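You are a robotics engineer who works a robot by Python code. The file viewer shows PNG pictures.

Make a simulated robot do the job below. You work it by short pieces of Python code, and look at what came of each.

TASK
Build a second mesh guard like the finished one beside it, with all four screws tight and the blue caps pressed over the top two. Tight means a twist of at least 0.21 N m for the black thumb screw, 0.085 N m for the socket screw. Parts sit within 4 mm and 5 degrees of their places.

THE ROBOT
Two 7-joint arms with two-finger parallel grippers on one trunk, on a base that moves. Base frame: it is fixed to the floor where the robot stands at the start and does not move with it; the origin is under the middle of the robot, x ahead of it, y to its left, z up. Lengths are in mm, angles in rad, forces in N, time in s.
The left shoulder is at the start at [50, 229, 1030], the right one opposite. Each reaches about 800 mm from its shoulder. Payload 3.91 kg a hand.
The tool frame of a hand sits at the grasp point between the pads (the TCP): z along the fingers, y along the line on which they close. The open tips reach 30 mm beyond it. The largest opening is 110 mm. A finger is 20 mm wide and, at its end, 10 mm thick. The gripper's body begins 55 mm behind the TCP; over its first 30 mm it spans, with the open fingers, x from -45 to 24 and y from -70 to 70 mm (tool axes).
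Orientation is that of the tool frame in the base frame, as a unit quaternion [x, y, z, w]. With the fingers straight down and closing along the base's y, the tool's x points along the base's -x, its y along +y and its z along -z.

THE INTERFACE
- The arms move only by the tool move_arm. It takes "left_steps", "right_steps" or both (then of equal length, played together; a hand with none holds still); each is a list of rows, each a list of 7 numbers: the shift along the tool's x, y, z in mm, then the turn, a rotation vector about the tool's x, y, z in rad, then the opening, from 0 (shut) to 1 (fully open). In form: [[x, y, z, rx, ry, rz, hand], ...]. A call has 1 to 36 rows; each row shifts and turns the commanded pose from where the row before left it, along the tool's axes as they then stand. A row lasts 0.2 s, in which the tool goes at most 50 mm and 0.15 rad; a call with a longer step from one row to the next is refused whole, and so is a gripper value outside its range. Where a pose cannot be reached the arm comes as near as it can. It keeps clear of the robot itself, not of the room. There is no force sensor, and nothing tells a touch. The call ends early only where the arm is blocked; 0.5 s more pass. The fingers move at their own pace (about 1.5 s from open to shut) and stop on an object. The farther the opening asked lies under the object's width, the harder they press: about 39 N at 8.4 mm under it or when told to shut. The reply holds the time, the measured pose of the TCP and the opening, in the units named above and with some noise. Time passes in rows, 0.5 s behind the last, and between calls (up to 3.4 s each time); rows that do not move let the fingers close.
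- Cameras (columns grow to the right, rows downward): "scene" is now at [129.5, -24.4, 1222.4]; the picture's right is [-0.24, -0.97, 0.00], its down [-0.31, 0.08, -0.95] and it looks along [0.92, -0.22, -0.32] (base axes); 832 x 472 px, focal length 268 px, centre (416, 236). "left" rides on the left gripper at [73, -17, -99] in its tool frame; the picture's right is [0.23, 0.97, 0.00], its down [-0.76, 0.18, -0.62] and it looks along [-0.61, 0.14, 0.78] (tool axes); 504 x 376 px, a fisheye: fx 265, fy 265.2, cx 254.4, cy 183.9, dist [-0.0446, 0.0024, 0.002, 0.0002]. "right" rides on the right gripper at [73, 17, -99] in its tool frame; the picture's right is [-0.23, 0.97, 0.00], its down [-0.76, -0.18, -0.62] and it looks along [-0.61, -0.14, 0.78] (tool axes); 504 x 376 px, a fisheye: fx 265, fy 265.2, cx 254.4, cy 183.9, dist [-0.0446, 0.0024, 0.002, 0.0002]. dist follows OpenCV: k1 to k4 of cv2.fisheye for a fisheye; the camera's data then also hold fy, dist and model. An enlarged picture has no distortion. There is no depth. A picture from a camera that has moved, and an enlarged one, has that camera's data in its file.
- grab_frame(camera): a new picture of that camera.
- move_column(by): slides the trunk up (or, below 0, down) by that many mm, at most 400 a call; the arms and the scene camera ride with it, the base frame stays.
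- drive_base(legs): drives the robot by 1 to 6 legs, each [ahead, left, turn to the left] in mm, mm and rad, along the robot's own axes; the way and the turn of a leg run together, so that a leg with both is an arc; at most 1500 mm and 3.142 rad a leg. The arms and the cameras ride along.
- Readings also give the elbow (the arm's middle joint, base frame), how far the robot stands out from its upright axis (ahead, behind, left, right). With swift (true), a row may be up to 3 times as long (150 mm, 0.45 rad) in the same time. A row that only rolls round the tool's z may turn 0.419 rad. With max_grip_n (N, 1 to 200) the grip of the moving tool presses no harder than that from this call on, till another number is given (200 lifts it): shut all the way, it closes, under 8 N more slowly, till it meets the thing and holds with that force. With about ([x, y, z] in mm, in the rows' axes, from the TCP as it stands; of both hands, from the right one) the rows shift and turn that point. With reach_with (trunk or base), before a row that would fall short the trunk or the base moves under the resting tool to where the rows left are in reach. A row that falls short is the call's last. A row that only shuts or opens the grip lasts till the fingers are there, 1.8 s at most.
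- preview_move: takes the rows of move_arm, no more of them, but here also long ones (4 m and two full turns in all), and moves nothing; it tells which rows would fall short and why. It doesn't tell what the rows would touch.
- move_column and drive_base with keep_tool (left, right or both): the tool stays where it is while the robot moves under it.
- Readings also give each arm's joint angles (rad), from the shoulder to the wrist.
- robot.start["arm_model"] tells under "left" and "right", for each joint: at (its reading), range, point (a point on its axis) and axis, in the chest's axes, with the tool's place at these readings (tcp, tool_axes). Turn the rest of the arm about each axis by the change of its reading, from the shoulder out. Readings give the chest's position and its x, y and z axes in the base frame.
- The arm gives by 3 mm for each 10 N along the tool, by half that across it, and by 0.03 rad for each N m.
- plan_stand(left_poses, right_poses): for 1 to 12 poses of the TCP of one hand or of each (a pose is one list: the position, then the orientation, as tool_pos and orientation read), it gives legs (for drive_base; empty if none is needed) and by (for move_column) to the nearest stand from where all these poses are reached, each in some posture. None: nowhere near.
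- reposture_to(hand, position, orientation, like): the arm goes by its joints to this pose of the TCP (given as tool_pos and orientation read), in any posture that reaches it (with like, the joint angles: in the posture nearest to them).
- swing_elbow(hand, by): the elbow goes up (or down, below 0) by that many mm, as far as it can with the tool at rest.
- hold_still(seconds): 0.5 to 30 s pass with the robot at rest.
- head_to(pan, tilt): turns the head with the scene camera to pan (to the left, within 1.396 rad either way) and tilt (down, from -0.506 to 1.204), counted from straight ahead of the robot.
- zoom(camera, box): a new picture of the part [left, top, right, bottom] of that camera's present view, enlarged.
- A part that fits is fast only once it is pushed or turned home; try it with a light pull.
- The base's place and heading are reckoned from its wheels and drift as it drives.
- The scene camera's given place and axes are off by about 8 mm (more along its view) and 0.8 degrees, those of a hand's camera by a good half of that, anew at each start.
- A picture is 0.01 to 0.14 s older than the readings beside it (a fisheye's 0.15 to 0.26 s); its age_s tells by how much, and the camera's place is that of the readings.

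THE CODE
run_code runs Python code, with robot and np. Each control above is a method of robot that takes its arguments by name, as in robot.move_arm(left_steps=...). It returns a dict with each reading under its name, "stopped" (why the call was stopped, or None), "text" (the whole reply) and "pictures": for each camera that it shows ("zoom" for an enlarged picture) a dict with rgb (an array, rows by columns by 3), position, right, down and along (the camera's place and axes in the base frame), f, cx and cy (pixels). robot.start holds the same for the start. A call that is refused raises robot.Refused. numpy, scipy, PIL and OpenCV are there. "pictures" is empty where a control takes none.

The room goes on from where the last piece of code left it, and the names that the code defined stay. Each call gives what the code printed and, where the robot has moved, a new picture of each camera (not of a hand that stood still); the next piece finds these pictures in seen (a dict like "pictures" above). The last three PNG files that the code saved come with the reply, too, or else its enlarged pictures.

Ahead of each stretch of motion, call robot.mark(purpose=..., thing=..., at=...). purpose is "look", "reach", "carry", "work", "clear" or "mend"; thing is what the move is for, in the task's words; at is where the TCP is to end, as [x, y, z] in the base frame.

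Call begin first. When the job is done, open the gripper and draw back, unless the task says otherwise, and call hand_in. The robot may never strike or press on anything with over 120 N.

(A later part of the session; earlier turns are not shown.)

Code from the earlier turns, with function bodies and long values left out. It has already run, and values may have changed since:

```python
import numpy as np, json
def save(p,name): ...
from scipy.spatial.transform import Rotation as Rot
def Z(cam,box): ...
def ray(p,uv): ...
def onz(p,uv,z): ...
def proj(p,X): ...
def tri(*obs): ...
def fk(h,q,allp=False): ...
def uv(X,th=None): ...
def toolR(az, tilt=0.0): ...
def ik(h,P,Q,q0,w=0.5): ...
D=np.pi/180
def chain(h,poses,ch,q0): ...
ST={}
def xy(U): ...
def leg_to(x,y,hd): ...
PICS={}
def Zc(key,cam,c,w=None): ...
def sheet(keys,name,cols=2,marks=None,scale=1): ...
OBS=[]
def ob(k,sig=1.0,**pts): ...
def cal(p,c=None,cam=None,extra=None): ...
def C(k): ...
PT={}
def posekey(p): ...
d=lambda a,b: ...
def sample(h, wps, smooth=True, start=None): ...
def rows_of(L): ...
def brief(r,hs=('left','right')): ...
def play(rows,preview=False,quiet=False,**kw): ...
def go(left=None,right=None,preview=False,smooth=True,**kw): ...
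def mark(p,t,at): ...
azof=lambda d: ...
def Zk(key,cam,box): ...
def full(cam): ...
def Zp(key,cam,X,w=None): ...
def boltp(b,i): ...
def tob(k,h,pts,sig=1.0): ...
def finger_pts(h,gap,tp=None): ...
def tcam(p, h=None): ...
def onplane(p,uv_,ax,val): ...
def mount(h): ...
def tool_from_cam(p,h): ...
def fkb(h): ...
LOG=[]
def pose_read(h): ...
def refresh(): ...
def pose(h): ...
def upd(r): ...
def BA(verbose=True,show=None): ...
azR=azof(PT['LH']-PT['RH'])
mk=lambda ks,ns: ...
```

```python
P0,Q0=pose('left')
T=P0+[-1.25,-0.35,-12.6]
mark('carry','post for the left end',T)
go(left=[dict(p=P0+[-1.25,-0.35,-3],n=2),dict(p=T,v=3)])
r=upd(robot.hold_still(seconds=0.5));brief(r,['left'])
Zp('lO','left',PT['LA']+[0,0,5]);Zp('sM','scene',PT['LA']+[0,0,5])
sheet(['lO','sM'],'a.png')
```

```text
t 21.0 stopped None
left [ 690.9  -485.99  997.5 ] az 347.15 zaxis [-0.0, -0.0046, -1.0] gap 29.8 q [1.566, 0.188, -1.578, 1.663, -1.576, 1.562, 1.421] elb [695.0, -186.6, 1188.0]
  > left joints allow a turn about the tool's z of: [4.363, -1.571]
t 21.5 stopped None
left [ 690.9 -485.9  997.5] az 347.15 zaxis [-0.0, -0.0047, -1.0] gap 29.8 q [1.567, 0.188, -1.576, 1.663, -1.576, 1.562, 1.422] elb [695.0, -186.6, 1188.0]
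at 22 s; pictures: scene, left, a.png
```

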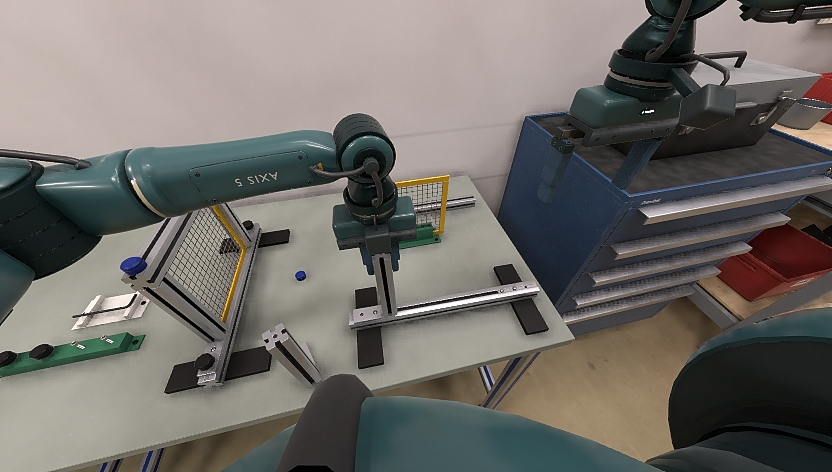

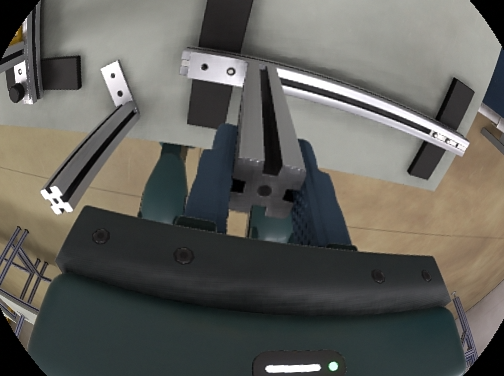

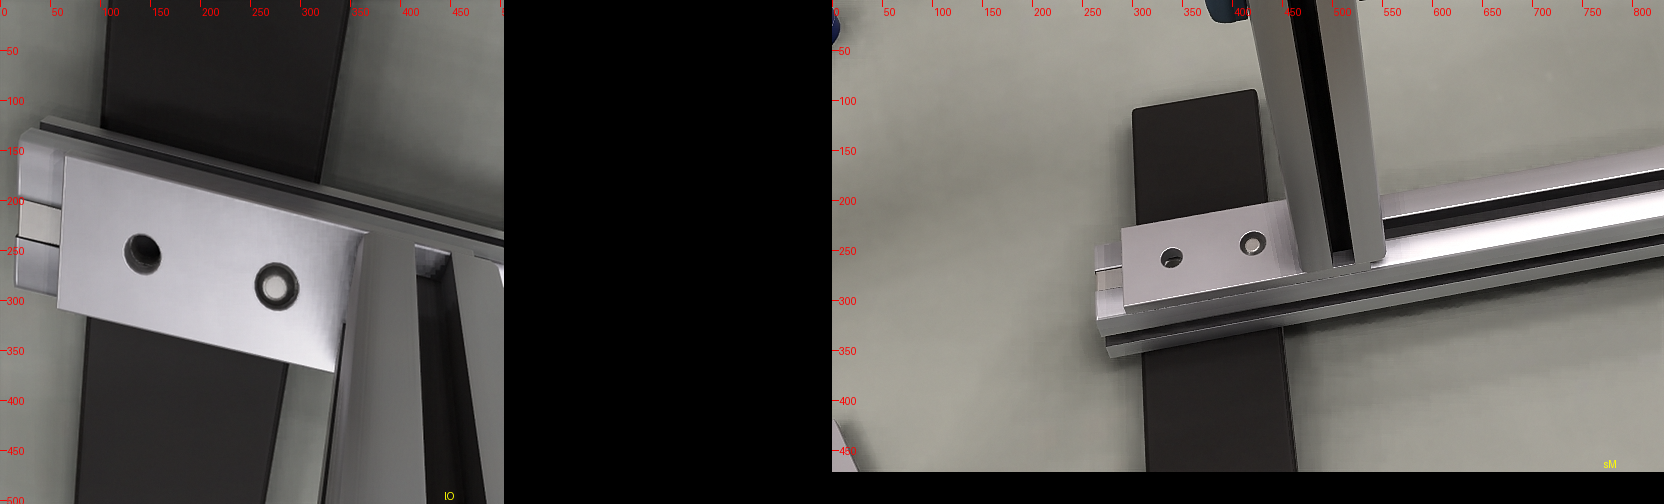

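```python
print('outer',tri((C('lO'),(142,254)),(C('sM'),(339.5,257.5))),'inner',tri((C('lO'),(277,286.5)),(C('sM'),(421,243))),'pin',tri((C('lO'),(274.5,287)),(C('sM'),(421,244.5))))
TH=azR-np.pi/2
print(TH,{n:uv(PT[n]).round(1).tolist() for n in('LH','RH','P1T')},uv(ST['chest position']))
f=cal(full('scene'))
for n,p,z in (('thumb1',(4,357),815),('thumb2',(41,350),815),('s1',(78,344),822),('s2',(108,338),822),('cap2',(300,274),795),('fincap',(131,263),1050),('fincap2',(195,168),1050),('finthumb',(203,360),840)): print(n,uv(onz(f,p,z)))
```

```text
outer (array([ 704.89, -429.54,  827.77]), [0.72, 0.72]) inner (array([ 698.6 , -456.91,  827.82]), [0.76, 0.76]) pin (array([ 698.36, -456.55,  827.37]), [0.55, 0.55])
-0.22699732555417995 {'LH': [783.6, -258.9, 821.4], 'RH': [783.6, -624.3, 821.4], 'P1T': [695.5, -154.7, 966.3]} [ 376.02 -311.36 1192.4 ]
thumb1 [836.07 420.89 815.  ]
thumb2 [837.66 360.6  815.  ]
s1 [832.39 288.5  822.  ]
s2 [834.46 237.61 822.  ]
cap2 [ 943.47 -109.2   795.  ]
fincap [ 796.9    20.31 1050.  ]
fincap2 [1047.47   27.05 1050.  ]
finthumb [742.97  23.58 840.  ]
at 22 s; pictures: none, as the robot has not moved
```

```python
def tR(az,tilt=0): return toolR(TH+az*D,tilt*D)   # table-frame azimuth, degrees
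P0,Q0=pose('left')
mark('clear','post for the left end',P0+[0,0,85])
play({'left':[[0,0,0,0,0,0,0.45]]},quiet=True)
kn=xy([837.7,360.6,815]);Rk=tR(25,45)
hov=kn-20*Rk[:,2]+[0,0,55]
WL=[dict(p=P0+[0,0,85],v=35),dict(p=xy([690,-150,1110]),R=tR(5,8)),dict(p=xy([680,120,1090]),R=tR(15,25)),dict(p=hov+[-15,-5,40],R=Rk),dict(p=hov,v=25)]
az1=azof(PT['P1O']-PT['P1T']);print(az1/D)
T1=np.r_[PT['P1T'][:2],1022]
WR=[dict(n=6),dict(p=xy([660,-330,1100]),R=toolR(125*D),g=0.55),dict(p=T1+[0,0,25],R=toolR(az1+90*D)),dict(p=T1,v=20)]
go(left=WL,right=WR,preview=True)
LL=sample('left',WL);LR=sample('right',WR)
print(len(LL),len(LR),[round(np.linalg.norm(LL[min(i,len(LL)-1)][0]-LR[min(i,len(LR)-1)][0])) for i in range(max(len(LL),len(LR)))])
o=chain('left',[(np.array(ST['chest axes'])@(p-ST['chest position']),np.array(ST['chest axes'])@Q) for p,Q,g in LL],np.zeros(3),ST['left_joint angles'])
for e in o[::4]+[o[-1]]: print(round(e[0],1),e[1],uv(np.array(ST['chest axes']).T@e[2]+ST['chest position']))
```

```text
12.574024845377421
26 rows: right hand would fall short: row 13, 14, 15, 16, 17, 18, 19, 20 (row 13: joint 2 at its end (1 is at the shoulder); short by 13.0 mm and 0.035 rad; the last pose is in reach with the trunk moved by -250.0 mm; with reach_with the robot looks for a place from which the rows are in reach)
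27 23 [326, 314, 304, 306, 328, 361, 385, 393, 393, 394, 397, 401, 404, 408, 412, 413, 409, 403, 398, 402, 424, 456, 489, 517, 533, 541, 543]
0.0 [ 1.56  0.19 -1.58  1.67 -1.58  1.55  1.42] [ 718.71  -22.85 1188.63]
0.0 [ 1.71  0.3  -1.45  1.8  -1.43  1.69  1.48] [ 707.58    9.35 1236.85]
0.0 [ 1.76  0.8  -1.36  2.31 -1.38  1.74  1.56] [ 626.14  141.28 1240.32]
0.0 [ 1.72  1.44 -1.33  2.46 -1.54  1.68  1.14] [ 455.23  227.57 1206.22]
0.0 [ 1.66  1.84 -1.47  2.29 -1.77  1.36  0.69] [ 331.86  219.8  1188.8 ]
0.0 [ 1.54  1.75 -1.72  1.9  -2.01  0.83  0.64] [ 358.91  225.89 1190.43]
0.0 [ 1.39  1.49 -1.89  1.39 -2.05  0.36  0.71] [ 438.14  229.41 1178.39]
0.0 [ 1.35  1.43 -1.91  1.32 -2.04  0.3   0.74] [ 454.69  227.3  1172.44]
at 22 s; pictures: scene, left
```

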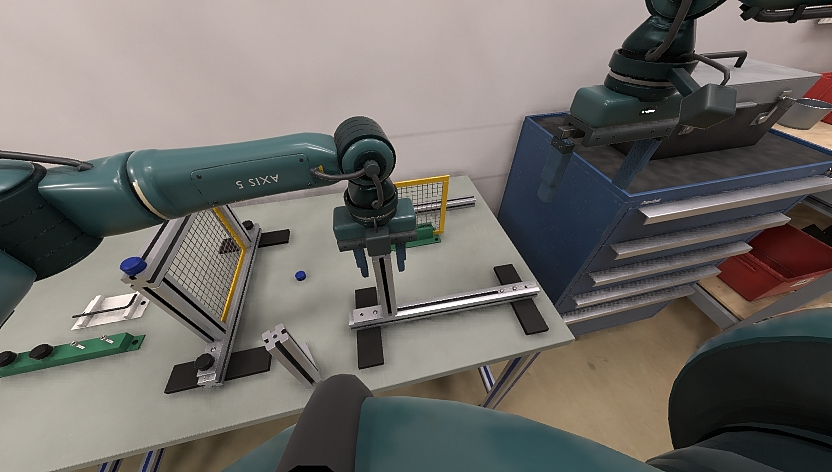

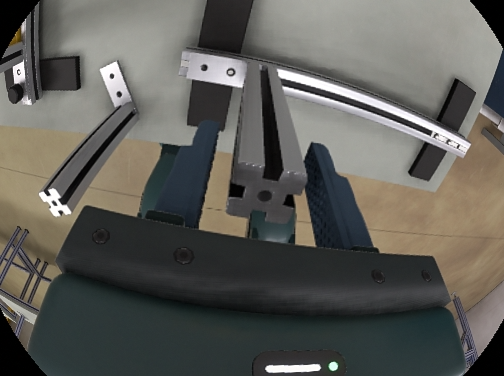

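```python
mark('reach','black thumb screw',hov)
go(left=WL)
def toch(P,Q):
    A=np.array(ST['chest axes']);return A@(np.array(P)-ST['chest position']),A@Q
def frch(P): return np.array(ST['chest axes']).T@P+ST['chest position']
Tq=T1+[0,0,30];Rq=toolR(az1+90*D)
for q0 in ([1.3,0.3,1.3,1.4,1.3,1.5,-1.5],[1.3,0.3,1.3,1.4,1.3,1.5,1.5],[1.3,0.3,1.3,1.4,-1.7,-1.5,1.5]):
    q,e=ik('right',*toch(Tq,Rq),np.array(q0));print(q,e,uv(frch(fk('right',q,True)[2][3])))
    for s in np.linspace(0,1,6):
        qq=np.array(ST['right_joint angles'])*(1-s)+q*s;P,Q=fk('right',qq);print('   ',uv(frch(P)),Q[:,2])
```

```text
t 27.9 stopped None
left [883.54 160.11 885.82] az 11.76 zaxis [0.688, 0.147, -0.7106] gap 49.8 q [1.323, 1.438, -1.864, 1.323, -2.021, 0.323, 0.702] elb [493.6, 120.2, 1171.9]
  > left joints allow a turn about the tool's z of: [3.84, -2.269]
[ 1.59 -0.35  2.52  0.08  1.23  1.96 -1.56] 264.70413579229694 [ 728.59 -425.   1181.21]
    [ 753.72 -608.33 1137.83] [-0.  0. -1.]
    [ 704.12 -653.65 1402.6 ] [ 0.42  0.81 -0.4 ]
    [ 475.33 -883.39 1420.75] [-0.1   0.81  0.58]
    [  474.12 -1004.43  1052.19] [-0.93  0.16  0.33]
    [ 796.95 -719.61  821.58] [-0.82  0.02 -0.58]
    [ 897.08 -243.79 1039.86] [-0.55  0.37 -0.74]
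[ 2.43 -0.35  2.52  2.46  1.4   1.56  2.7 ] 362.4166242470625 [ 637.45 -430.13 1406.42]
    [ 753.72 -608.33 1137.83] [-0.  0. -1.]
    [ 615.14 -538.65 1348.68] [ 0.32  0.73 -0.6 ]
    [ 371.47 -593.86 1338.56] [ 0.02  0.99 -0.17]
    [ 334.39 -648.58 1117.52] [-0.27  0.92 -0.29]
    [ 522.28 -597.74  996.07] [-0.16  0.82 -0.55]
    [ 675.11 -467.84 1055.44] [ 0.1   0.78 -0.62]
[ 2.44 -0.35  2.52  2.46 -1.74 -1.56 -0.44] 362.26206839576616 [ 637.38 -430.14 1406.48]
    [ 753.72 -608.33 1137.83] [-0.  0. -1.]
    [ 707.2  -559.84 1470.97] [0.8  0.6  0.05]
    [ 312.96 -725.65 1539.69] [-0.32  0.31  0.89]
    [ 217.43 -864.69 1128.04] [-0.95 -0.19 -0.24]
    [ 540.2  -723.59  913.54] [-0.1   0.15 -0.98]
    [ 675.16 -467.73 1055.47] [ 0.1   0.78 -0.62]
at 28 s; pictures: scene, left
```

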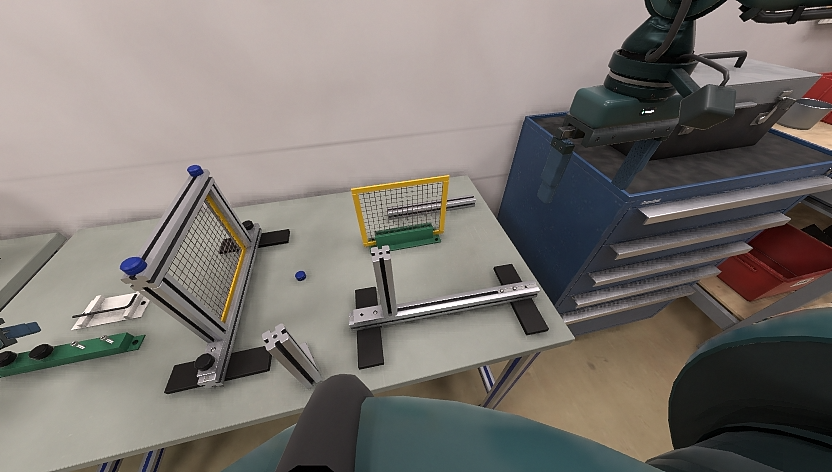

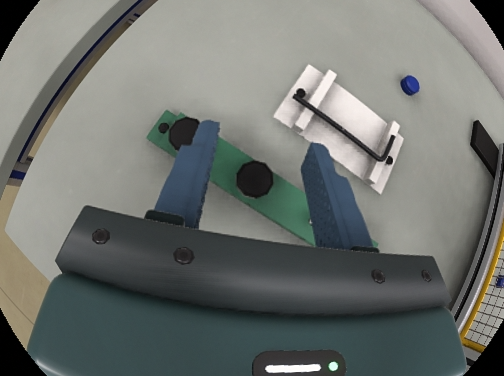

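```python
def jpath(h,q,n=7):
    for s in np.linspace(0,1,n):
        qq=np.array(ST[h+'_joint angles'])*(1-s)+q*s;P,Q,pts=fk(h,qq,True);print('   ',uv(frch(P)),Q[:,2],'elbow',uv(frch(pts[3])))
Tq=T1+[0,0,40]
for q0 in ([1.5,0.1,-1.5,1.4,-1.5,1.5,-1.5],[1.5,0.1,-1.5,1.4,-1.5,1.5,1.5]):
    q,e=ik('right',*toch(Tq,Rq),np.array(q0));print(q,e);jpath('right',q)
# straight path with own IK
L=sample('right',[dict(p=xy([660,-330,1100]),R=toolR(125*D),g=0.55),dict(p=T1+[0,0,25],R=Rq)])
o=chain('right',[toch(p,Q) for p,Q,g in L],np.zeros(3),ST['right_joint angles'])
for e in o[::3]+[o[-1]]: print(round(e[0],1),e[1],uv(frch(e[2])))
```

```text
[ 1.72 -0.16 -1.51  1.55 -1.43  1.61 -0.25] 0.0021729297929316315
    [ 753.72 -608.33 1137.83] [-0.  0. -1.] elbow [ 515.88 -790.04 1356.01]
    [ 760.01 -664.4  1109.55] [ 0.09  0.3  -0.95] elbow [ 471.96 -840.12 1253.32]
    [ 784.52 -628.81 1057.3 ] [ 0.09  0.57 -0.82] elbow [ 499.27 -837.54 1140.55]
    [ 815.5  -509.73 1037.08] [-0.06  0.72 -0.69] elbow [ 584.73 -783.26 1071.05]
    [ 808.65 -355.9  1058.01] [-0.26  0.66 -0.71] elbow [ 683.64 -688.59 1075.07]
    [ 752.86 -226.1  1077.46] [-0.29  0.39 -0.88] elbow [ 744.1  -571.66 1144.44]
    [ 695.5  -154.69 1062.03] [ 0.  0. -1.] elbow [ 734.54 -452.61 1238.32]
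[ 1.64 -0.16 -1.45  1.55 -1.5   1.68 -0.24] 0.0028103612328492676
    [ 753.72 -608.33 1137.83] [-0.  0. -1.] elbow [ 515.88 -790.04 1356.01]
    [ 759.12 -666.73 1107.88] [ 0.08  0.28 -0.96] elbow [ 472.7  -840.11 1252.99]
    [ 781.64 -634.74 1052.02] [ 0.07  0.55 -0.83] elbow [ 498.12 -837.54 1139.29]
    [ 812.53 -519.16 1026.39] [-0.07  0.69 -0.72] elbow [ 580.53 -783.22 1066.1 ]
    [ 809.6  -366.54 1044.39] [-0.26  0.64 -0.73] elbow [ 678.09 -688.21 1063.72]
    [ 757.63 -233.67 1068.24] [-0.29  0.37 -0.88] elbow [ 740.84 -570.56 1126.48]
    [ 695.5  -154.69 1062.03] [ 0.  0. -1.] elbow [ 736.49 -450.58 1216.91]
0.0 [-0.26  2.13  0.45  2.06 -1.03  1.44 -2.49] [ 515.33 -790.92 1354.9 ]
0.0 [-0.34  2.42  0.59  2.23 -0.86  1.19 -1.94] [ 544.96 -728.64 1413.22]
0.0 [-0.85  2.52  1.24  2.25 -1.04  1.33 -1.09] [ 649.16 -691.97 1361.28]
69.7 [-1.1   2.52  1.45  2.29 -1.2   1.21 -0.65] [ 683.64 -689.27 1309.27]
153.0 [-1.1   2.52  1.32  2.28 -1.29  0.9  -0.45] [ 684.55 -689.59 1306.93]
182.5 [-1.1   2.52  1.29  2.27 -1.32  0.81 -0.38] [ 684.75 -689.72 1306.31]
at 28 s; pictures: none, as the robot has not moved
```

```python
Pm=xy([680,-430,1110]);Rm=toolR(130*D)
q,e=ik('right',*toch(Pm,Rm),np.array([1.5,0.4,-1.4,2.0,-1.4,1.6,-1.0]));print(q,e);jpath('right',q)
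mark('reach','near post',T1)
r=upd(robot.reposture_to(hand='right',position=Pm.tolist(),orientation=Rot.from_matrix(Rm).as_quat().tolist(),like=q.tolist()));brief(r,['right'])
WR=[dict(p=xy([690,-260,1085]),R=toolR(112*D),g=0.55),dict(p=T1+[0,0,25],R=Rq),dict(p=T1,v=20)]
go(right=WR,preview=True)
```

```text
[ 1.7   0.75 -1.27  2.3  -1.24  1.79 -0.84] 0.0007139927591012982
    [ 753.72 -608.33 1137.83] [-0.  0. -1.] elbow [ 515.88 -790.04 1356.01]
    [ 729.04 -645.03 1127.22] [ 0.03  0.14 -0.99] elbow [ 468.39 -827.54 1299.22]
    [ 716.3  -632.68 1104.23] [ 0.02  0.3  -0.95] elbow [ 463.24 -844.88 1228.32]
    [ 714.37 -583.7  1090.4 ] [-0.02  0.41 -0.91] elbow [ 500.63 -840.88 1169.74]
    [ 710.1  -519.53 1092.71] [-0.09  0.41 -0.91] elbow [ 566.32 -816.74 1145.61]
    [ 696.2  -462.77 1102.58] [-0.11  0.26 -0.96] elbow [ 636.59 -775.65 1166.54]
    [ 680.02 -430.01 1110.03] [ 0.  0. -1.] elbow [ 686.27 -722.05 1228.41]
t 32.0 stopped None
right [ 565.82 -573.1  1109.64] az 129.74 zaxis [0.003, 0.0024, -1.0] gap 110.0 q [1.67, 0.749, -1.232, 2.299, -1.239, 1.817, -0.833] elb [506.5, -858.0, 1218.9]
11 rows: every row is in reach
at 32 s; pictures: scene, right
```

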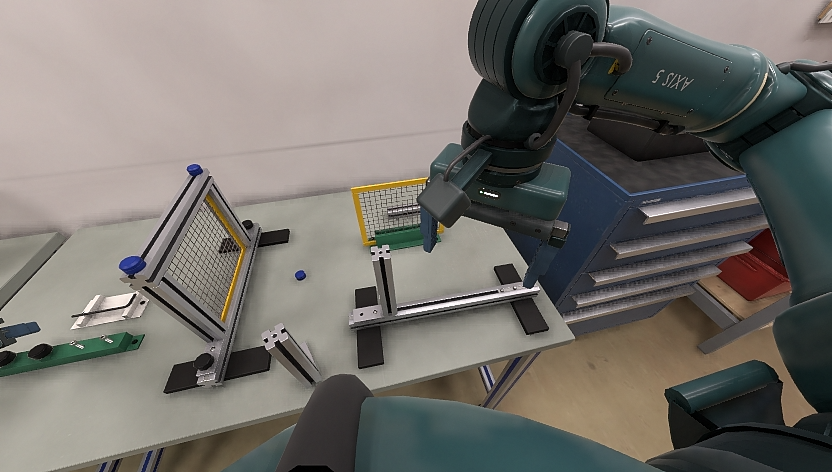

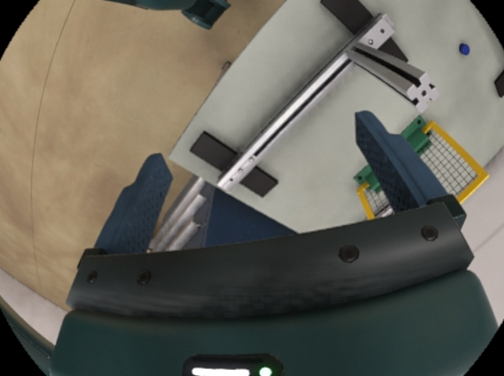

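```python
PT['LT']=PT['LB']+[0,0,181]
Zp('rE','right',PT['RA']);Zp('rG','right',PT['LT']);Zp('sN','scene',PT['LT']+[0,0,-30]);Zp('sO','scene',PT['RA']);Zp('sP','scene',PT['LA'])
PICS['rKnee']=full('right')
go(right=WR)
r=upd(robot.hold_still(seconds=0.5))
Zp('rH','right',PT['P1T'],110);Zp('rI','right',PT['P1O']);Zp('rJ','right',PT['LT']);Zp('rK','right',PT['LA'])
ns=['P1T','P1O','P1I','LT','LA','LH','RA','RB','RH']
ks=['rE','rG','rH','rI','rJ','rK'];sheet(ks,'a.png',3,marks=mk(ks,ns))
ks=['sN','sO','sP'];sheet(ks,'b.png',2,marks=mk(ks,ns))
```

```text
t 34.4 stopped None
right [ 641.59 -307.68 1020.66] az 102.90 zaxis [-0.0046, -0.0048, -1.0] gap 60.5 q [1.67, -0.162, -1.587, 1.555, -1.468, 1.546, -0.251] elb [616.0, -605.8, 1218.6]
  > right joints allow a turn about the tool's z of: [3.316, -2.618]
at 35 s; pictures: scene, right, a.png, b.png
```

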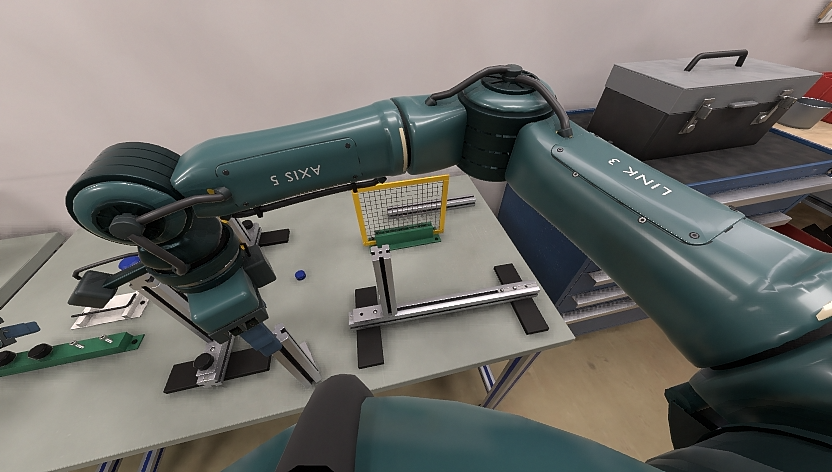

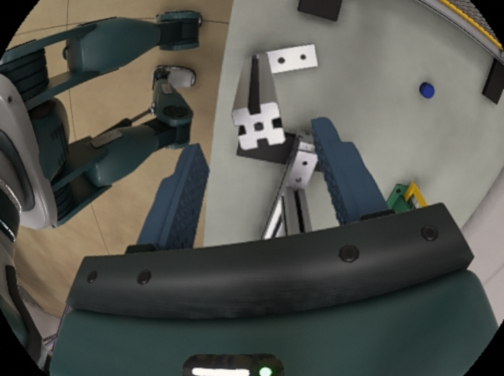

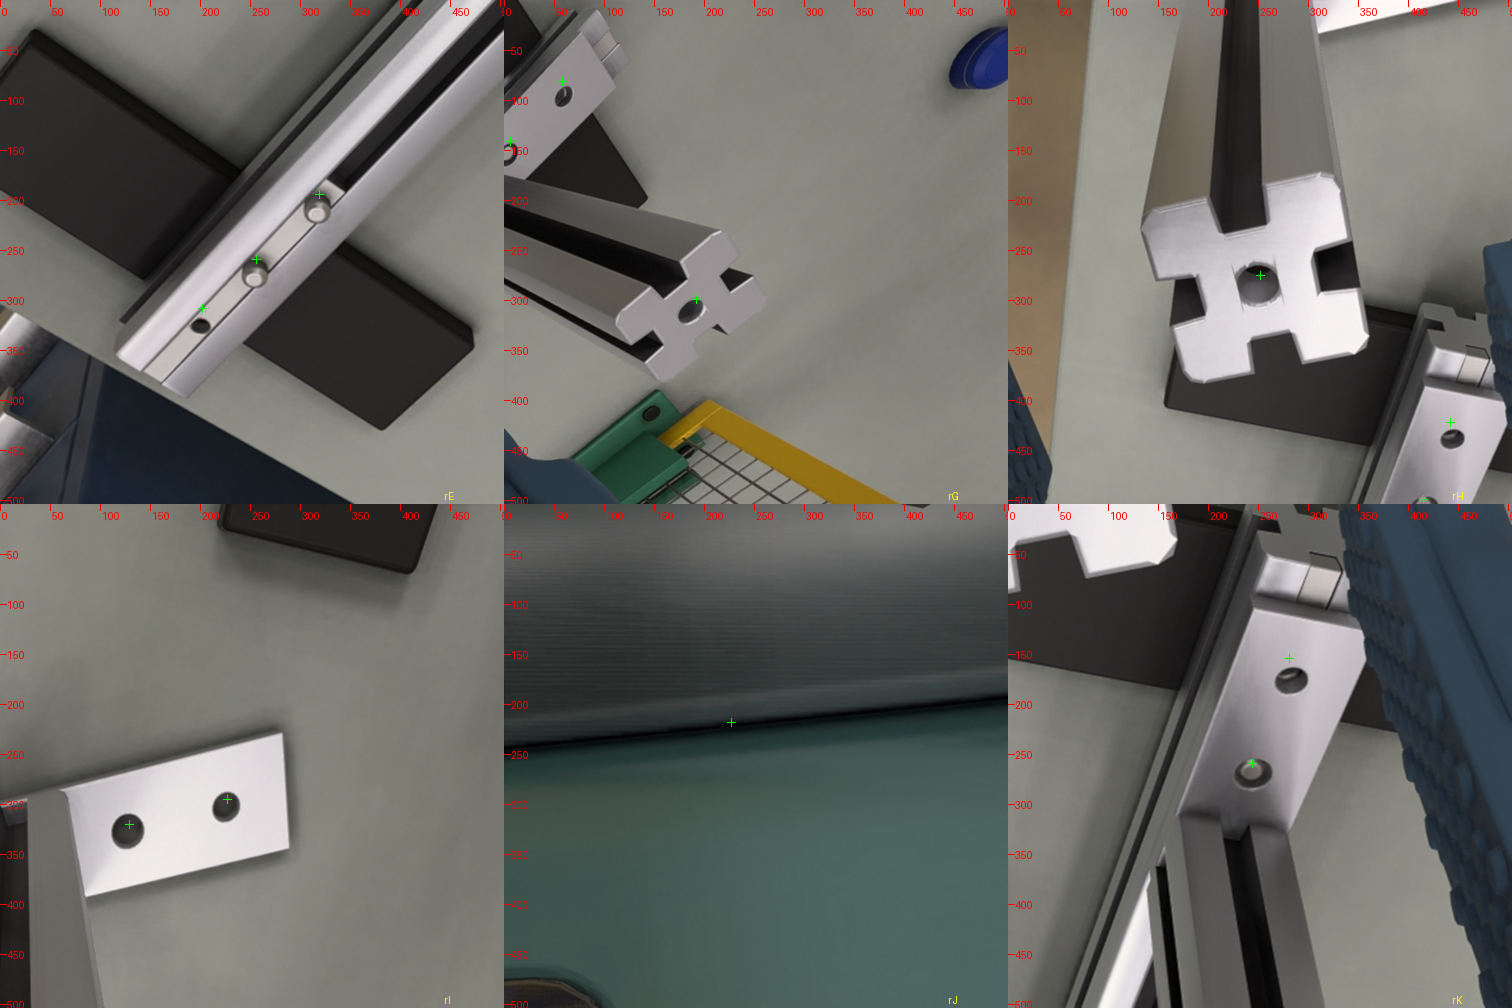

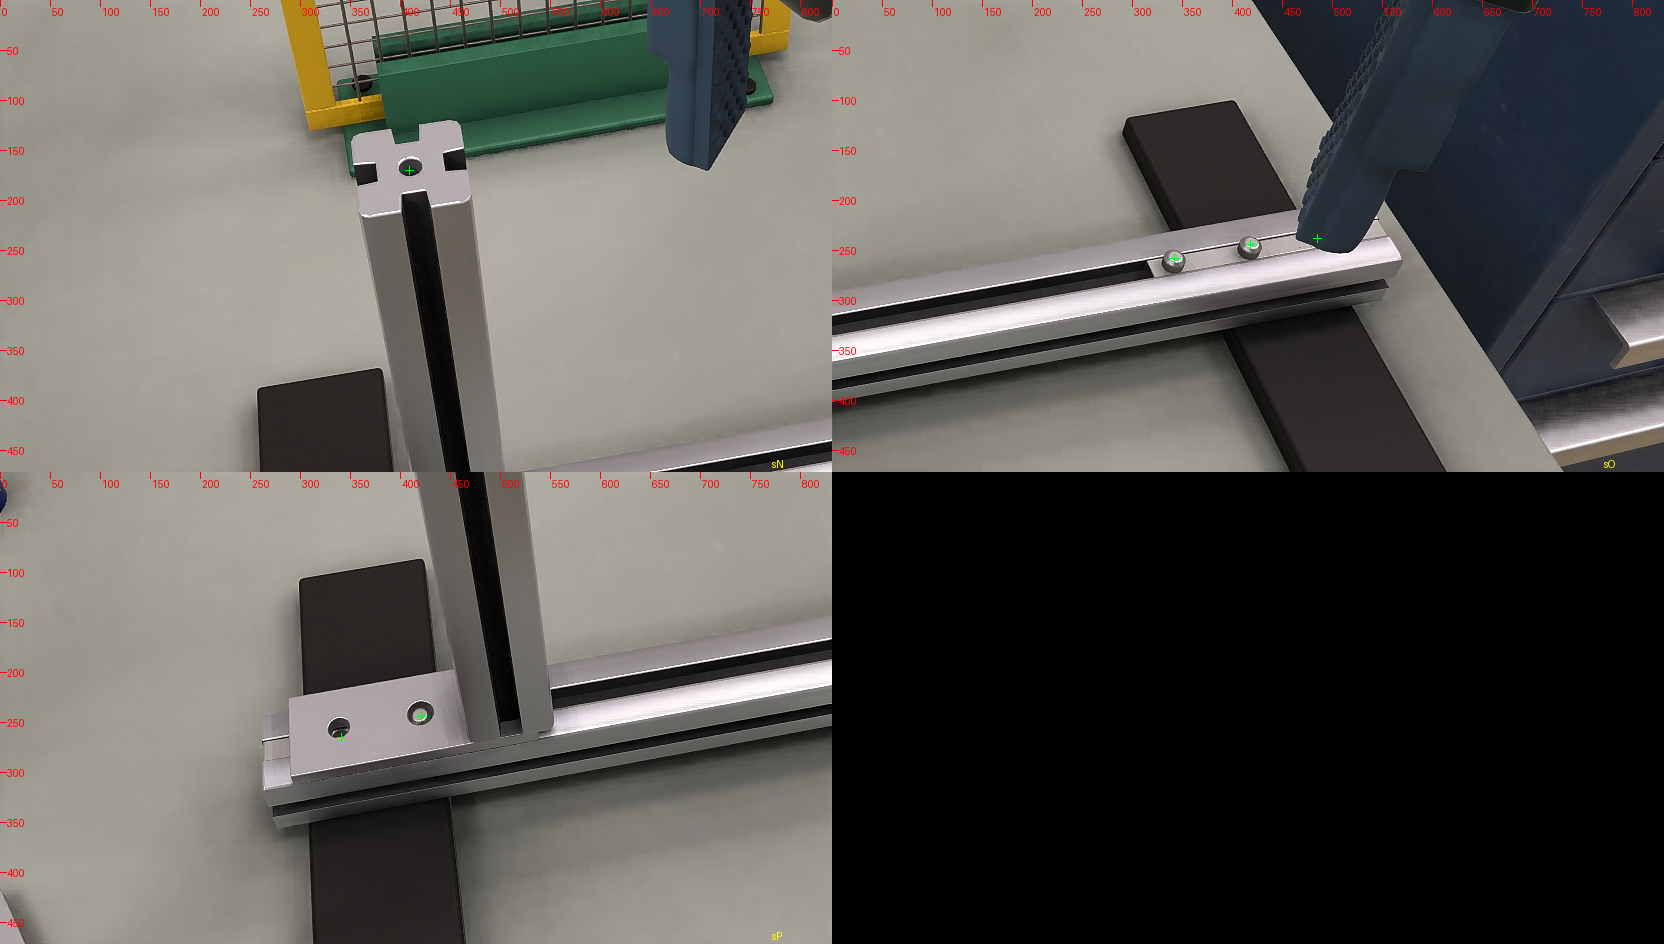

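```python
ob('rE',RH=(201,326),RA=(254,277),RB=(316,213));ob('rG',LT=(187,310),LO=(59.5,96));ob('rH',P1T=(250,284),LO=(444.5,438.5))
ob('rI',P1O=(226,302),P1I=(128,327));ob('rK',LO=(283,176),LA=(243,267.5));ob('sN',LT=(410,166.5));ob('sO',RB=(342,258),RA=(418,244));ob('sP',LO=(338.5,256),LA=(420,243))
ob('lM',P2O=(280.5,289),P2I=(406,319));ob('lP',RB=(136,273),RA=(194,287),RH=(239,298))
BA()
print(d('LH','LA'),d('LA','LB'),d('LB','RB'),d('RA','RB'),d('RH','RA'),d('P1O','P1I'),d('P1I','P1T'),d('P2O','P2I'),d('P2I','P2T'))
zt=PT['P1T'][2];zp=PT['P1O'][2]
print('top',onz(C('rH'),(250,284),zt),'now',pose('right')[0])
o_=lambda p:onz(C('rI'),p,zp)
print(azof(o_((282,228))-o_((60,285)))/D,azof(o_((290,344))-o_((86,393)))/D,azof(o_((226,302))-o_((128,327)))/D)
for h in ('left','right'):
    L=[l for l in LOG if l[0]==h]
    print(h,'read-cam',np.std([l[1][0]-l[2][0] for l in L],0),'fk-cam',np.std([l[3][0]-l[2][0] for l in L],0),'fk-read',np.std([l[3][0]-l[1][0] for l in L],0))
```

```text
scene [-2.63  0.29  5.5 ] [ 3.5  -3.62 13.71] +- [0.94 0.82 0.77] [1.99 2.07 1.53]
left [-3.12 -1.04  0.69] [-2.72 -9.41 -0.12] +- [0.22 0.29 0.71] [1.38 1.64 1.42]
right [-0.83  0.34  2.57] [ 7.05 -5.66  2.29] +- [0.17 0.3  0.7 ] [1.72 1.58 1.35]
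LH [ 704.95 -428.95  822.71] +- [0.45 0.37 0.98]
LA [ 698.7  -456.37  826.98] +- [0.41 0.36 0.94]
LB [ 692.04 -485.51  826.94] +- [0.43 0.36 0.94]
RB [ 635.99 -728.2   826.92] +- [0.57 0.58 0.95]
RA [ 629.3  -757.25  826.93] +- [0.6  0.64 0.95]
RH [ 622.86 -784.45  822.74] +- [0.64 0.71 0.98]
P1T [ 642.66 -307.6   967.1 ] +- [0.36 0.35 0.71]
P2O [ 825.29 -334.83  787.26] +- [0.56 0.51 1.12]
P1I [ 672.17 -301.01  787.28] +- [0.45 0.5  1.12]
P1O [ 699.31 -294.87  787.27] +- [0.44 0.51 1.11]
P2T [ 770.73 -315.56  967.05] +- [0.44 0.38 0.73]
P2I [ 799.03 -325.52  787.24] +- [0.52 0.51 1.14]
LT [ 688.38 -485.16 1012.65] +- [2.15 0.45 2.57]
LO [ 705.27 -428.99  828.28] +- [0.46 0.42 1.05]
bolt [ 23.25  25.24  46.03 -64.77] [0.97] rms 0.4635116704409901 pose dev rms/max 0.6634365053811752 2.915458049820248
  big ('lC', 'P1T', array([358., 139.])) [-2.33 -0.64]
28.126336091740185 29.887842267256516 249.08203039110396 29.806177268640052 27.953534421353897 27.829059270982846 30.23098553389748 27.85707384097218 30.006420169615243
top [ 642.46 -307.93  967.1 ] now [ 641.53 -307.6  1021.  ]
12.52565094928983 12.501455775235563 12.86477128545284
left read-cam [0.89 0.87 0.96] fk-cam [0.98 0.46 1.41] fk-read [1.27 0.74 0.91]
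right read-cam [0.78 0.12 0.23] fk-cam [0.59 0.37 0.92] fk-read [1.1  0.44 0.81]
at 35 s; pictures: none, as the robot has not moved
```

```python
T=np.array([642.5,-307.9,957]);Rg=toolR(102.55*D)
mark('reach','near post',T)
go(right=[dict(p=T+[0,0,45],R=Rg,v=25),dict(p=T,v=25)])
r=play({'right':[[0,0,0,0,0,0,0]]})
zgr=pose('right')[0][2]
azR=azof(PT['LH']-PT['RH']);TH=azR-np.pi/2
P0,Q0=pose('right')
T=np.r_[PT['RB'][:2],zgr+40+11]
W=[dict(p=P0+[0,0,55],v=30),dict(p=xy([675,-200,1028]),R=tR(70)),dict(p=xy([675,-330,1028]),R=tR(15)),dict(p=xy([765,-530,1028]),R=tR(0)),dict(p=T+[0,0,15]),dict(p=T,v=15)]
if 27<ST['right_finger_gap']<32:
    pv=robot.preview_move(right_steps=rows_of(sample('right',W)))['text'];print(pv)
    if 'every row' in pv:
        mark('carry','post for the right end',T);go(right=W)
        r=upd(robot.hold_still(seconds=0.5))
        Zp('rL','right',PT['RA']+[0,0,5]);Zp('sQ','scene',PT['RA']+[0,0,5])
        sheet(['rL'],'a.png',1,marks=mk(['rL'],['RH','RA','RB']),scale=2);sheet(['sQ'],'b.png',1,marks=mk(['sQ'],['RH','RA','RB']),scale=2)
```

```text
t 36.1 stopped None
right [ 643.71 -305.93  955.65] az 102.34 zaxis [-0.0019, 0.0047, -1.0] gap 60.5 q [1.567, -0.168, -1.7, 1.548, -1.571, 1.44, -0.241] elb [615.2, -606.1, 1185.3]
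  > right joints allow a turn about the tool's z of: [3.142, -2.618]
t 37.1 stopped None
right [ 643.76 -306.2   956.23] az 102.40 zaxis [0.0038, 0.001, -1.0] gap 29.4 q [1.569, -0.168, -1.702, 1.553, -1.573, 1.44, -0.237] elb [613.6, -599.9, 1186.4]
  > right joints allow a turn about the tool's z of: [3.142, -2.618]
every row is in reach
t 42.6 stopped None
right [ 634.93 -729.89 1007.36] az 347.18 zaxis [-0.0061, -0.0017, -1.0] gap 29.4 q [1.742, 1.145, -1.744, 2.066, -1.513, 1.527, 0.967] elb [403.9, -917.0, 1212.5]
  > right joints allow a turn about the tool's z of: [1.92, -3.84]
at 43 s; pictures: scene, right, a.png, b.png
```

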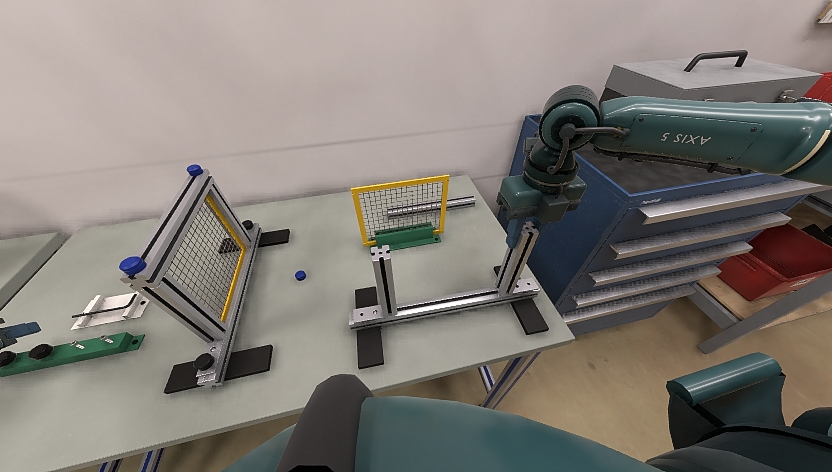

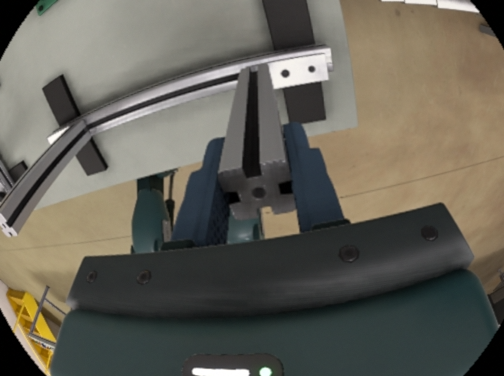

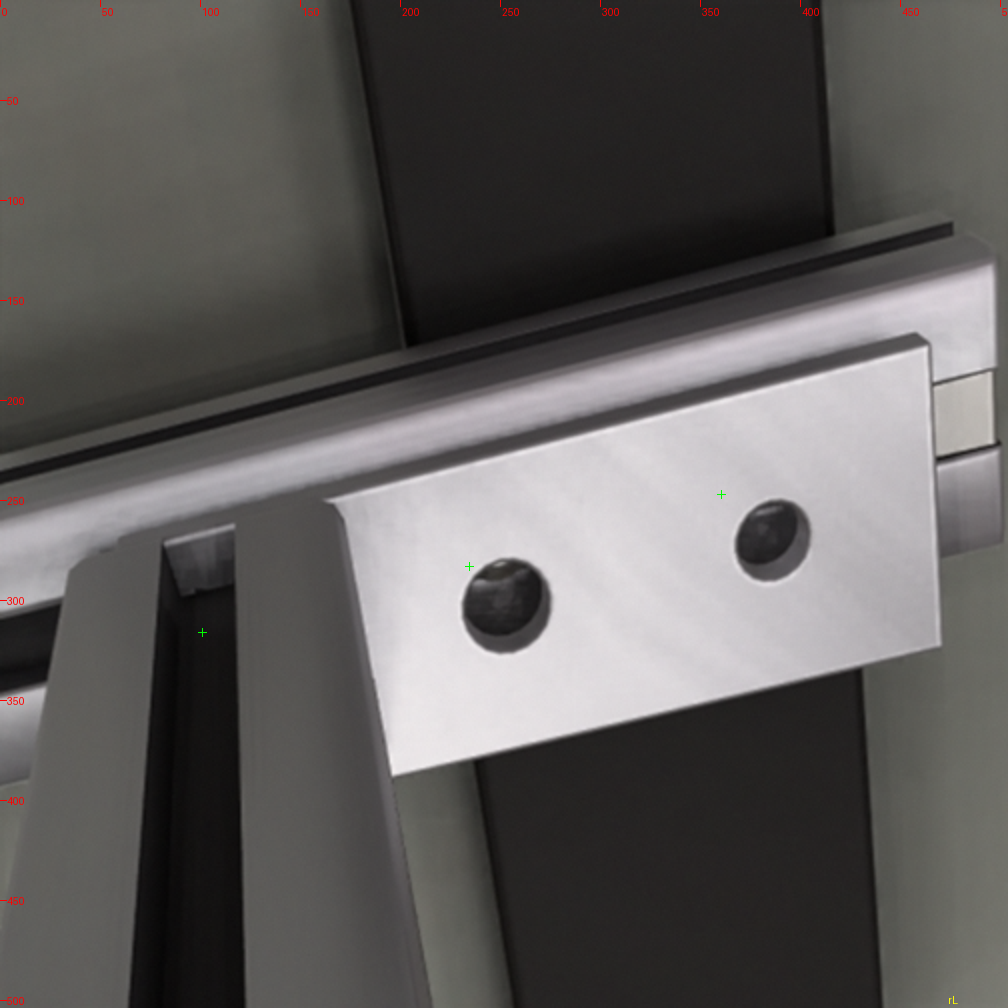

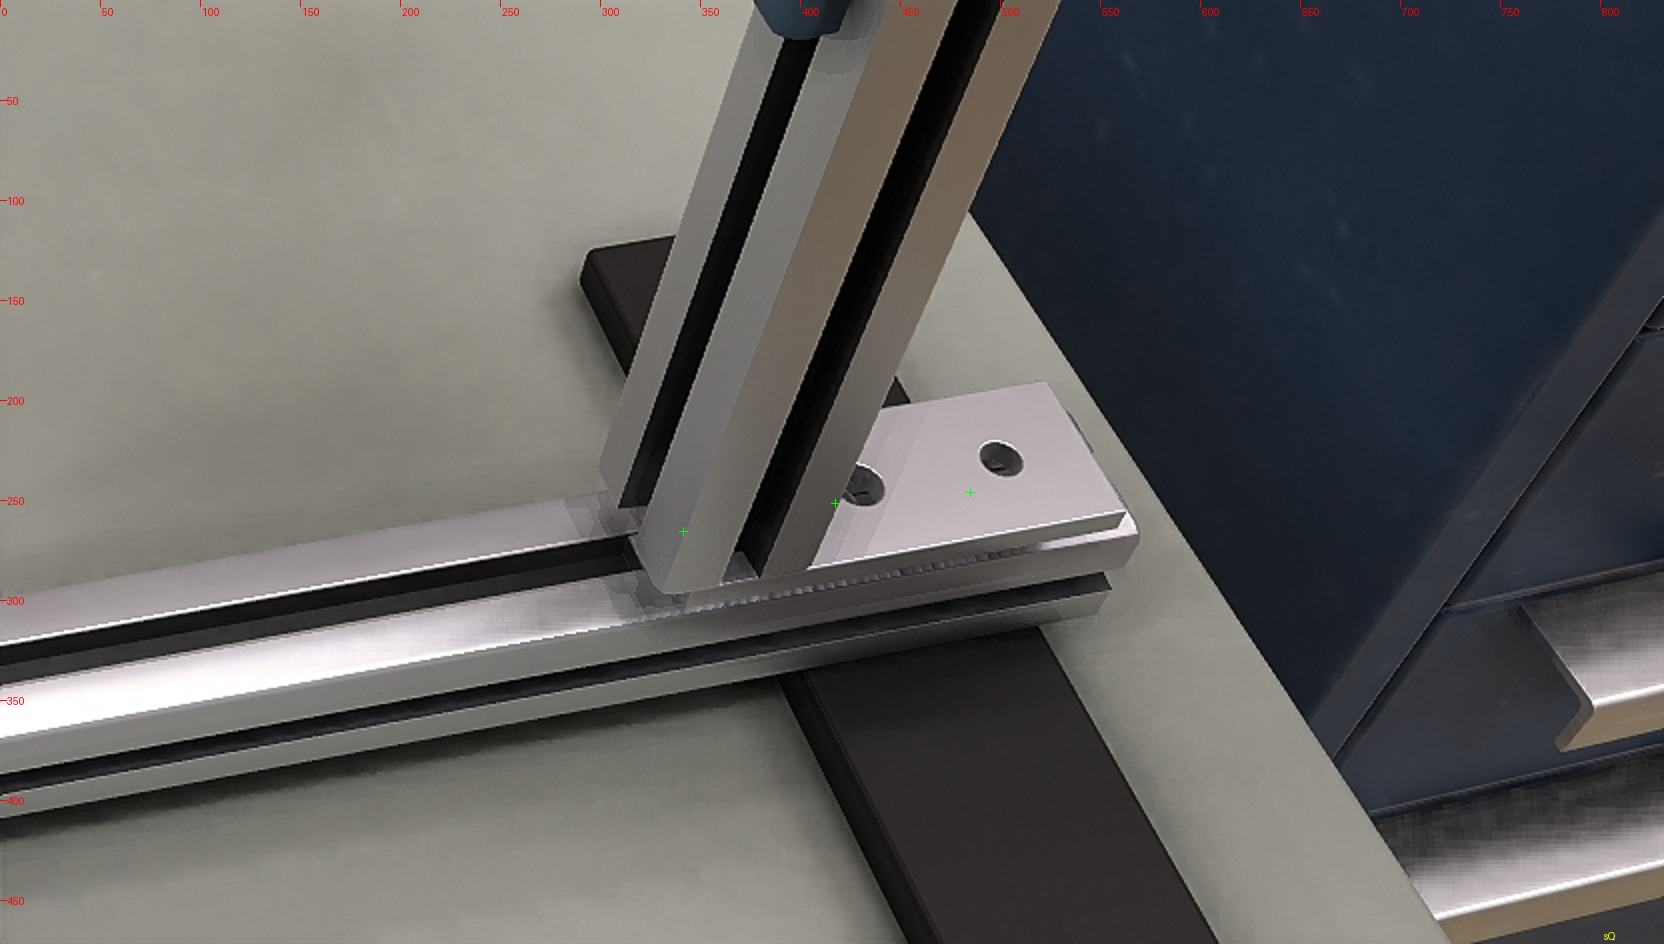

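```python
o1=tri((C('rL'),(386,270)),(C('sQ'),(500.3,229)));i1=tri((C('rL'),(253.3,302.7)),(C('sQ'),(430.5,242)));print(o1,i1)
print(PT['RH'],PT['RA'])
for zz in(838,839,840):print(zz,uv(onz(C('rL'),(386,270),zz)),uv(onz(C('rL'),(253.3,302.7),zz)),uv(onz(C('sQ'),(500.3,229),zz)))
print('rail end centre',uv(onz(C('rL'),(498.5,203),822.7)),'hole',uv(PT['RH']),uv(PT['RA']))
print('rail end by rE',uv(onz(C('rE'),(152,377),822.7)),uv(onz(C('rE'),(201,326),822.7)))
print(pose('right'),pose_read('right'),fkb('right'))
```

```text
(array([ 620.37, -786.17,  835.72]), [0.82, 0.82]) (array([ 626.48, -759.07,  835.61]), [0.59, 0.59])
[ 622.86 -784.45  822.74] [ 629.3  -757.25  826.93]
838 [ 781.54 -626.81  838.  ] [ 781.53 -599.03  838.  ] [ 780.27 -624.23  838.  ]
839 [ 781.82 -626.65  839.  ] [ 781.81 -598.97  839.  ] [ 779.7  -623.62  839.  ]
840 [ 782.09 -626.49  840.  ] [ 782.08 -598.91  840.  ] [ 779.12 -623.02  840.  ]
rail end centre [ 785.14 -653.71  822.7 ] hole [ 783.38 -624.21  822.74] [ 783.53 -596.25  826.93]
rail end by rE [ 786.   -654.85  822.7 ] [ 785.98 -628.24  822.7 ]
(array([ 635.01, -729.75, 1007.62]), array([[ 0.97, -0.22, -0.01],
       [-0.22, -0.98, -0.  ],
       [-0.01,  0.  , -1.  ]])) (array([ 634.9, -728.8, 1009.9]), array([[ 0.98, -0.22, -0.01],
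       [-0.22, -0.98,  0.  ],
       [-0.01,  0.  , -1.  ]])) (array([ 635.37, -729.48, 1008.36]), array([[ 0.97, -0.22, -0.01],
       [-0.22, -0.97, -0.  ],
       [-0.01,  0.  , -1.  ]]))
at 43 s; pictures: none, as the robot has not moved
```

```python
OBS[:]=[o for o in OBS if o[0] not in('rE','rG')]
def settle(t=0.5): return upd(robot.hold_still(seconds=t))
P0,Q0=pose('right')
dl=xy([3.45,-0.4,0])
mark('carry','post for the right end',P0+dl+[0,0,-12])
go(right=[dict(p=P0+dl+[0,0,-4.5],n=2)]);settle();brief(r,['right'])
Zp('rL','right',PT['RA']+[0,0,5]);Zp('sQ','scene',PT['RA']+[0,0,5])
sheet(['rL'],'a.png',1,marks=mk(['rL'],['RH','RA','RB']),scale=2);sheet(['sQ'],'b.png',1,marks=mk(['sQ'],['RH','RA','RB']))
```

```text
t 43.8 stopped None
right [ 639.73 -731.21 1003.32] az 347.12 zaxis [-0.0055, -0.0017, -1.0] gap 29.4 q [1.731, 1.136, -1.747, 2.053, -1.522, 1.518, 0.962] elb [402.5, -915.8, 1208.1]
  > right joints allow a turn about the tool's z of: [1.92, -3.84]
t 43.1 stopped None
right [ 639.59 -730.97 1002.86] az 347.17 zaxis [-0.0046, -0.0017, -1.0] gap 29.4 q [1.731, 1.136, -1.747, 2.053, -1.524, 1.517, 0.962] elb [402.5, -915.8, 1208.1]
at 44 s; pictures: scene, right, a.png, b.png
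```

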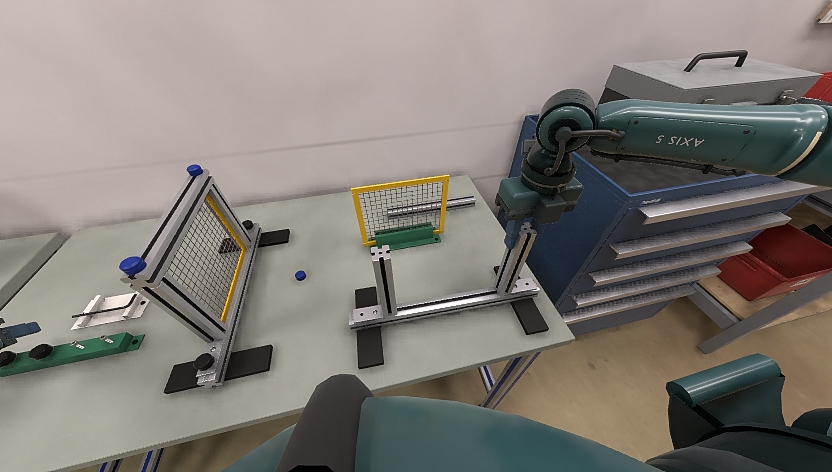

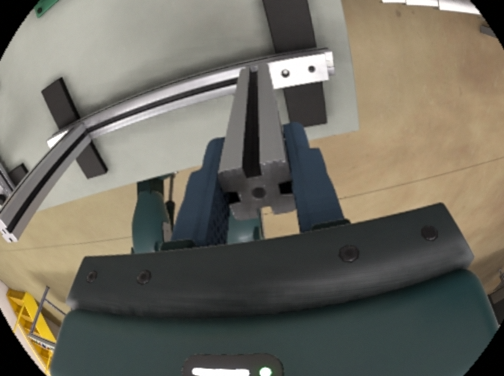

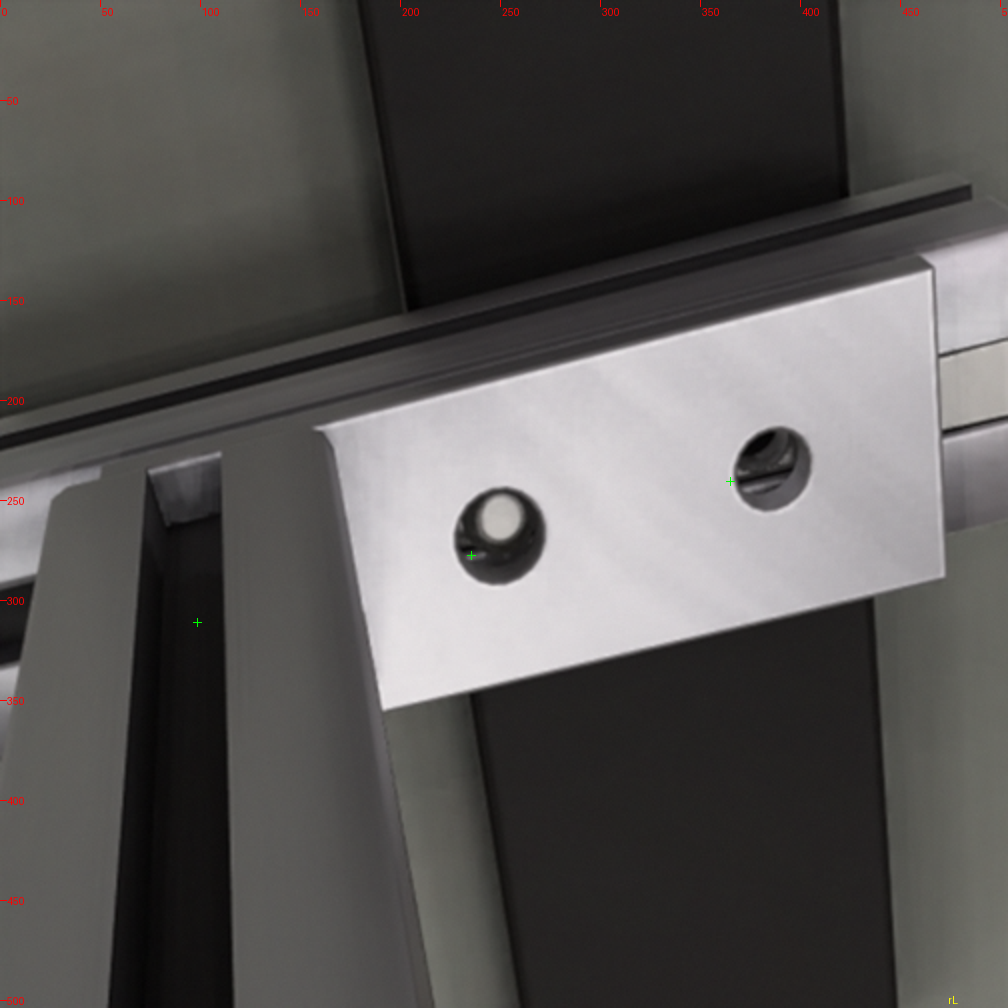

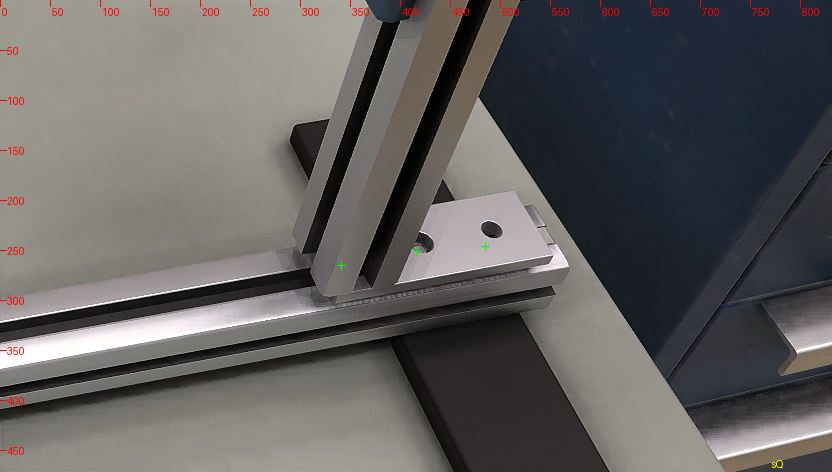

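```python
pin=onz(C('rL'),(250,258.5),826.9);hol=onz(C('rL'),(250,267.7),834);print(uv(pin),uv(hol),uv(onz(C('rL'),(386.3,234),834)),uv(onz(C('sQ'),(491.5,229),834)))
dl=pin-hol;dl[2]=0;print(dl)
P0,Q0=pose('right')
go(right=[dict(p=P0+dl+[0,0,-1],n=1),dict(p=P0+dl+[0,0,-8.0],v=2.5)]);settle()
Zp('rL','right',PT['RA']+[0,0,5]);Zp('sQ','scene',PT['RA']+[0,0,5])
sheet(['rL','sQ'],'a.png',2)
```

```text
[ 786.51 -599.84  826.9 ] [ 786.65 -599.14  834.  ] [ 786.69 -626.92  834.  ] [ 783.23 -623.49  834.  ]
[-0.3  -0.64  0.  ]
t 45.5 stopped None
right [ 637.45 -731.31  998.64] az 347.10 zaxis [-0.0054, -0.0008, -1.0] gap 29.4 q [1.719, 1.138, -1.751, 2.051, -1.534, 1.506, 0.96] elb [404.7, -917.6, 1210.0]
  > right joints allow a turn about the tool's z of: [1.92, -3.84]
at 46 s; pictures: scene, right, a.png
```

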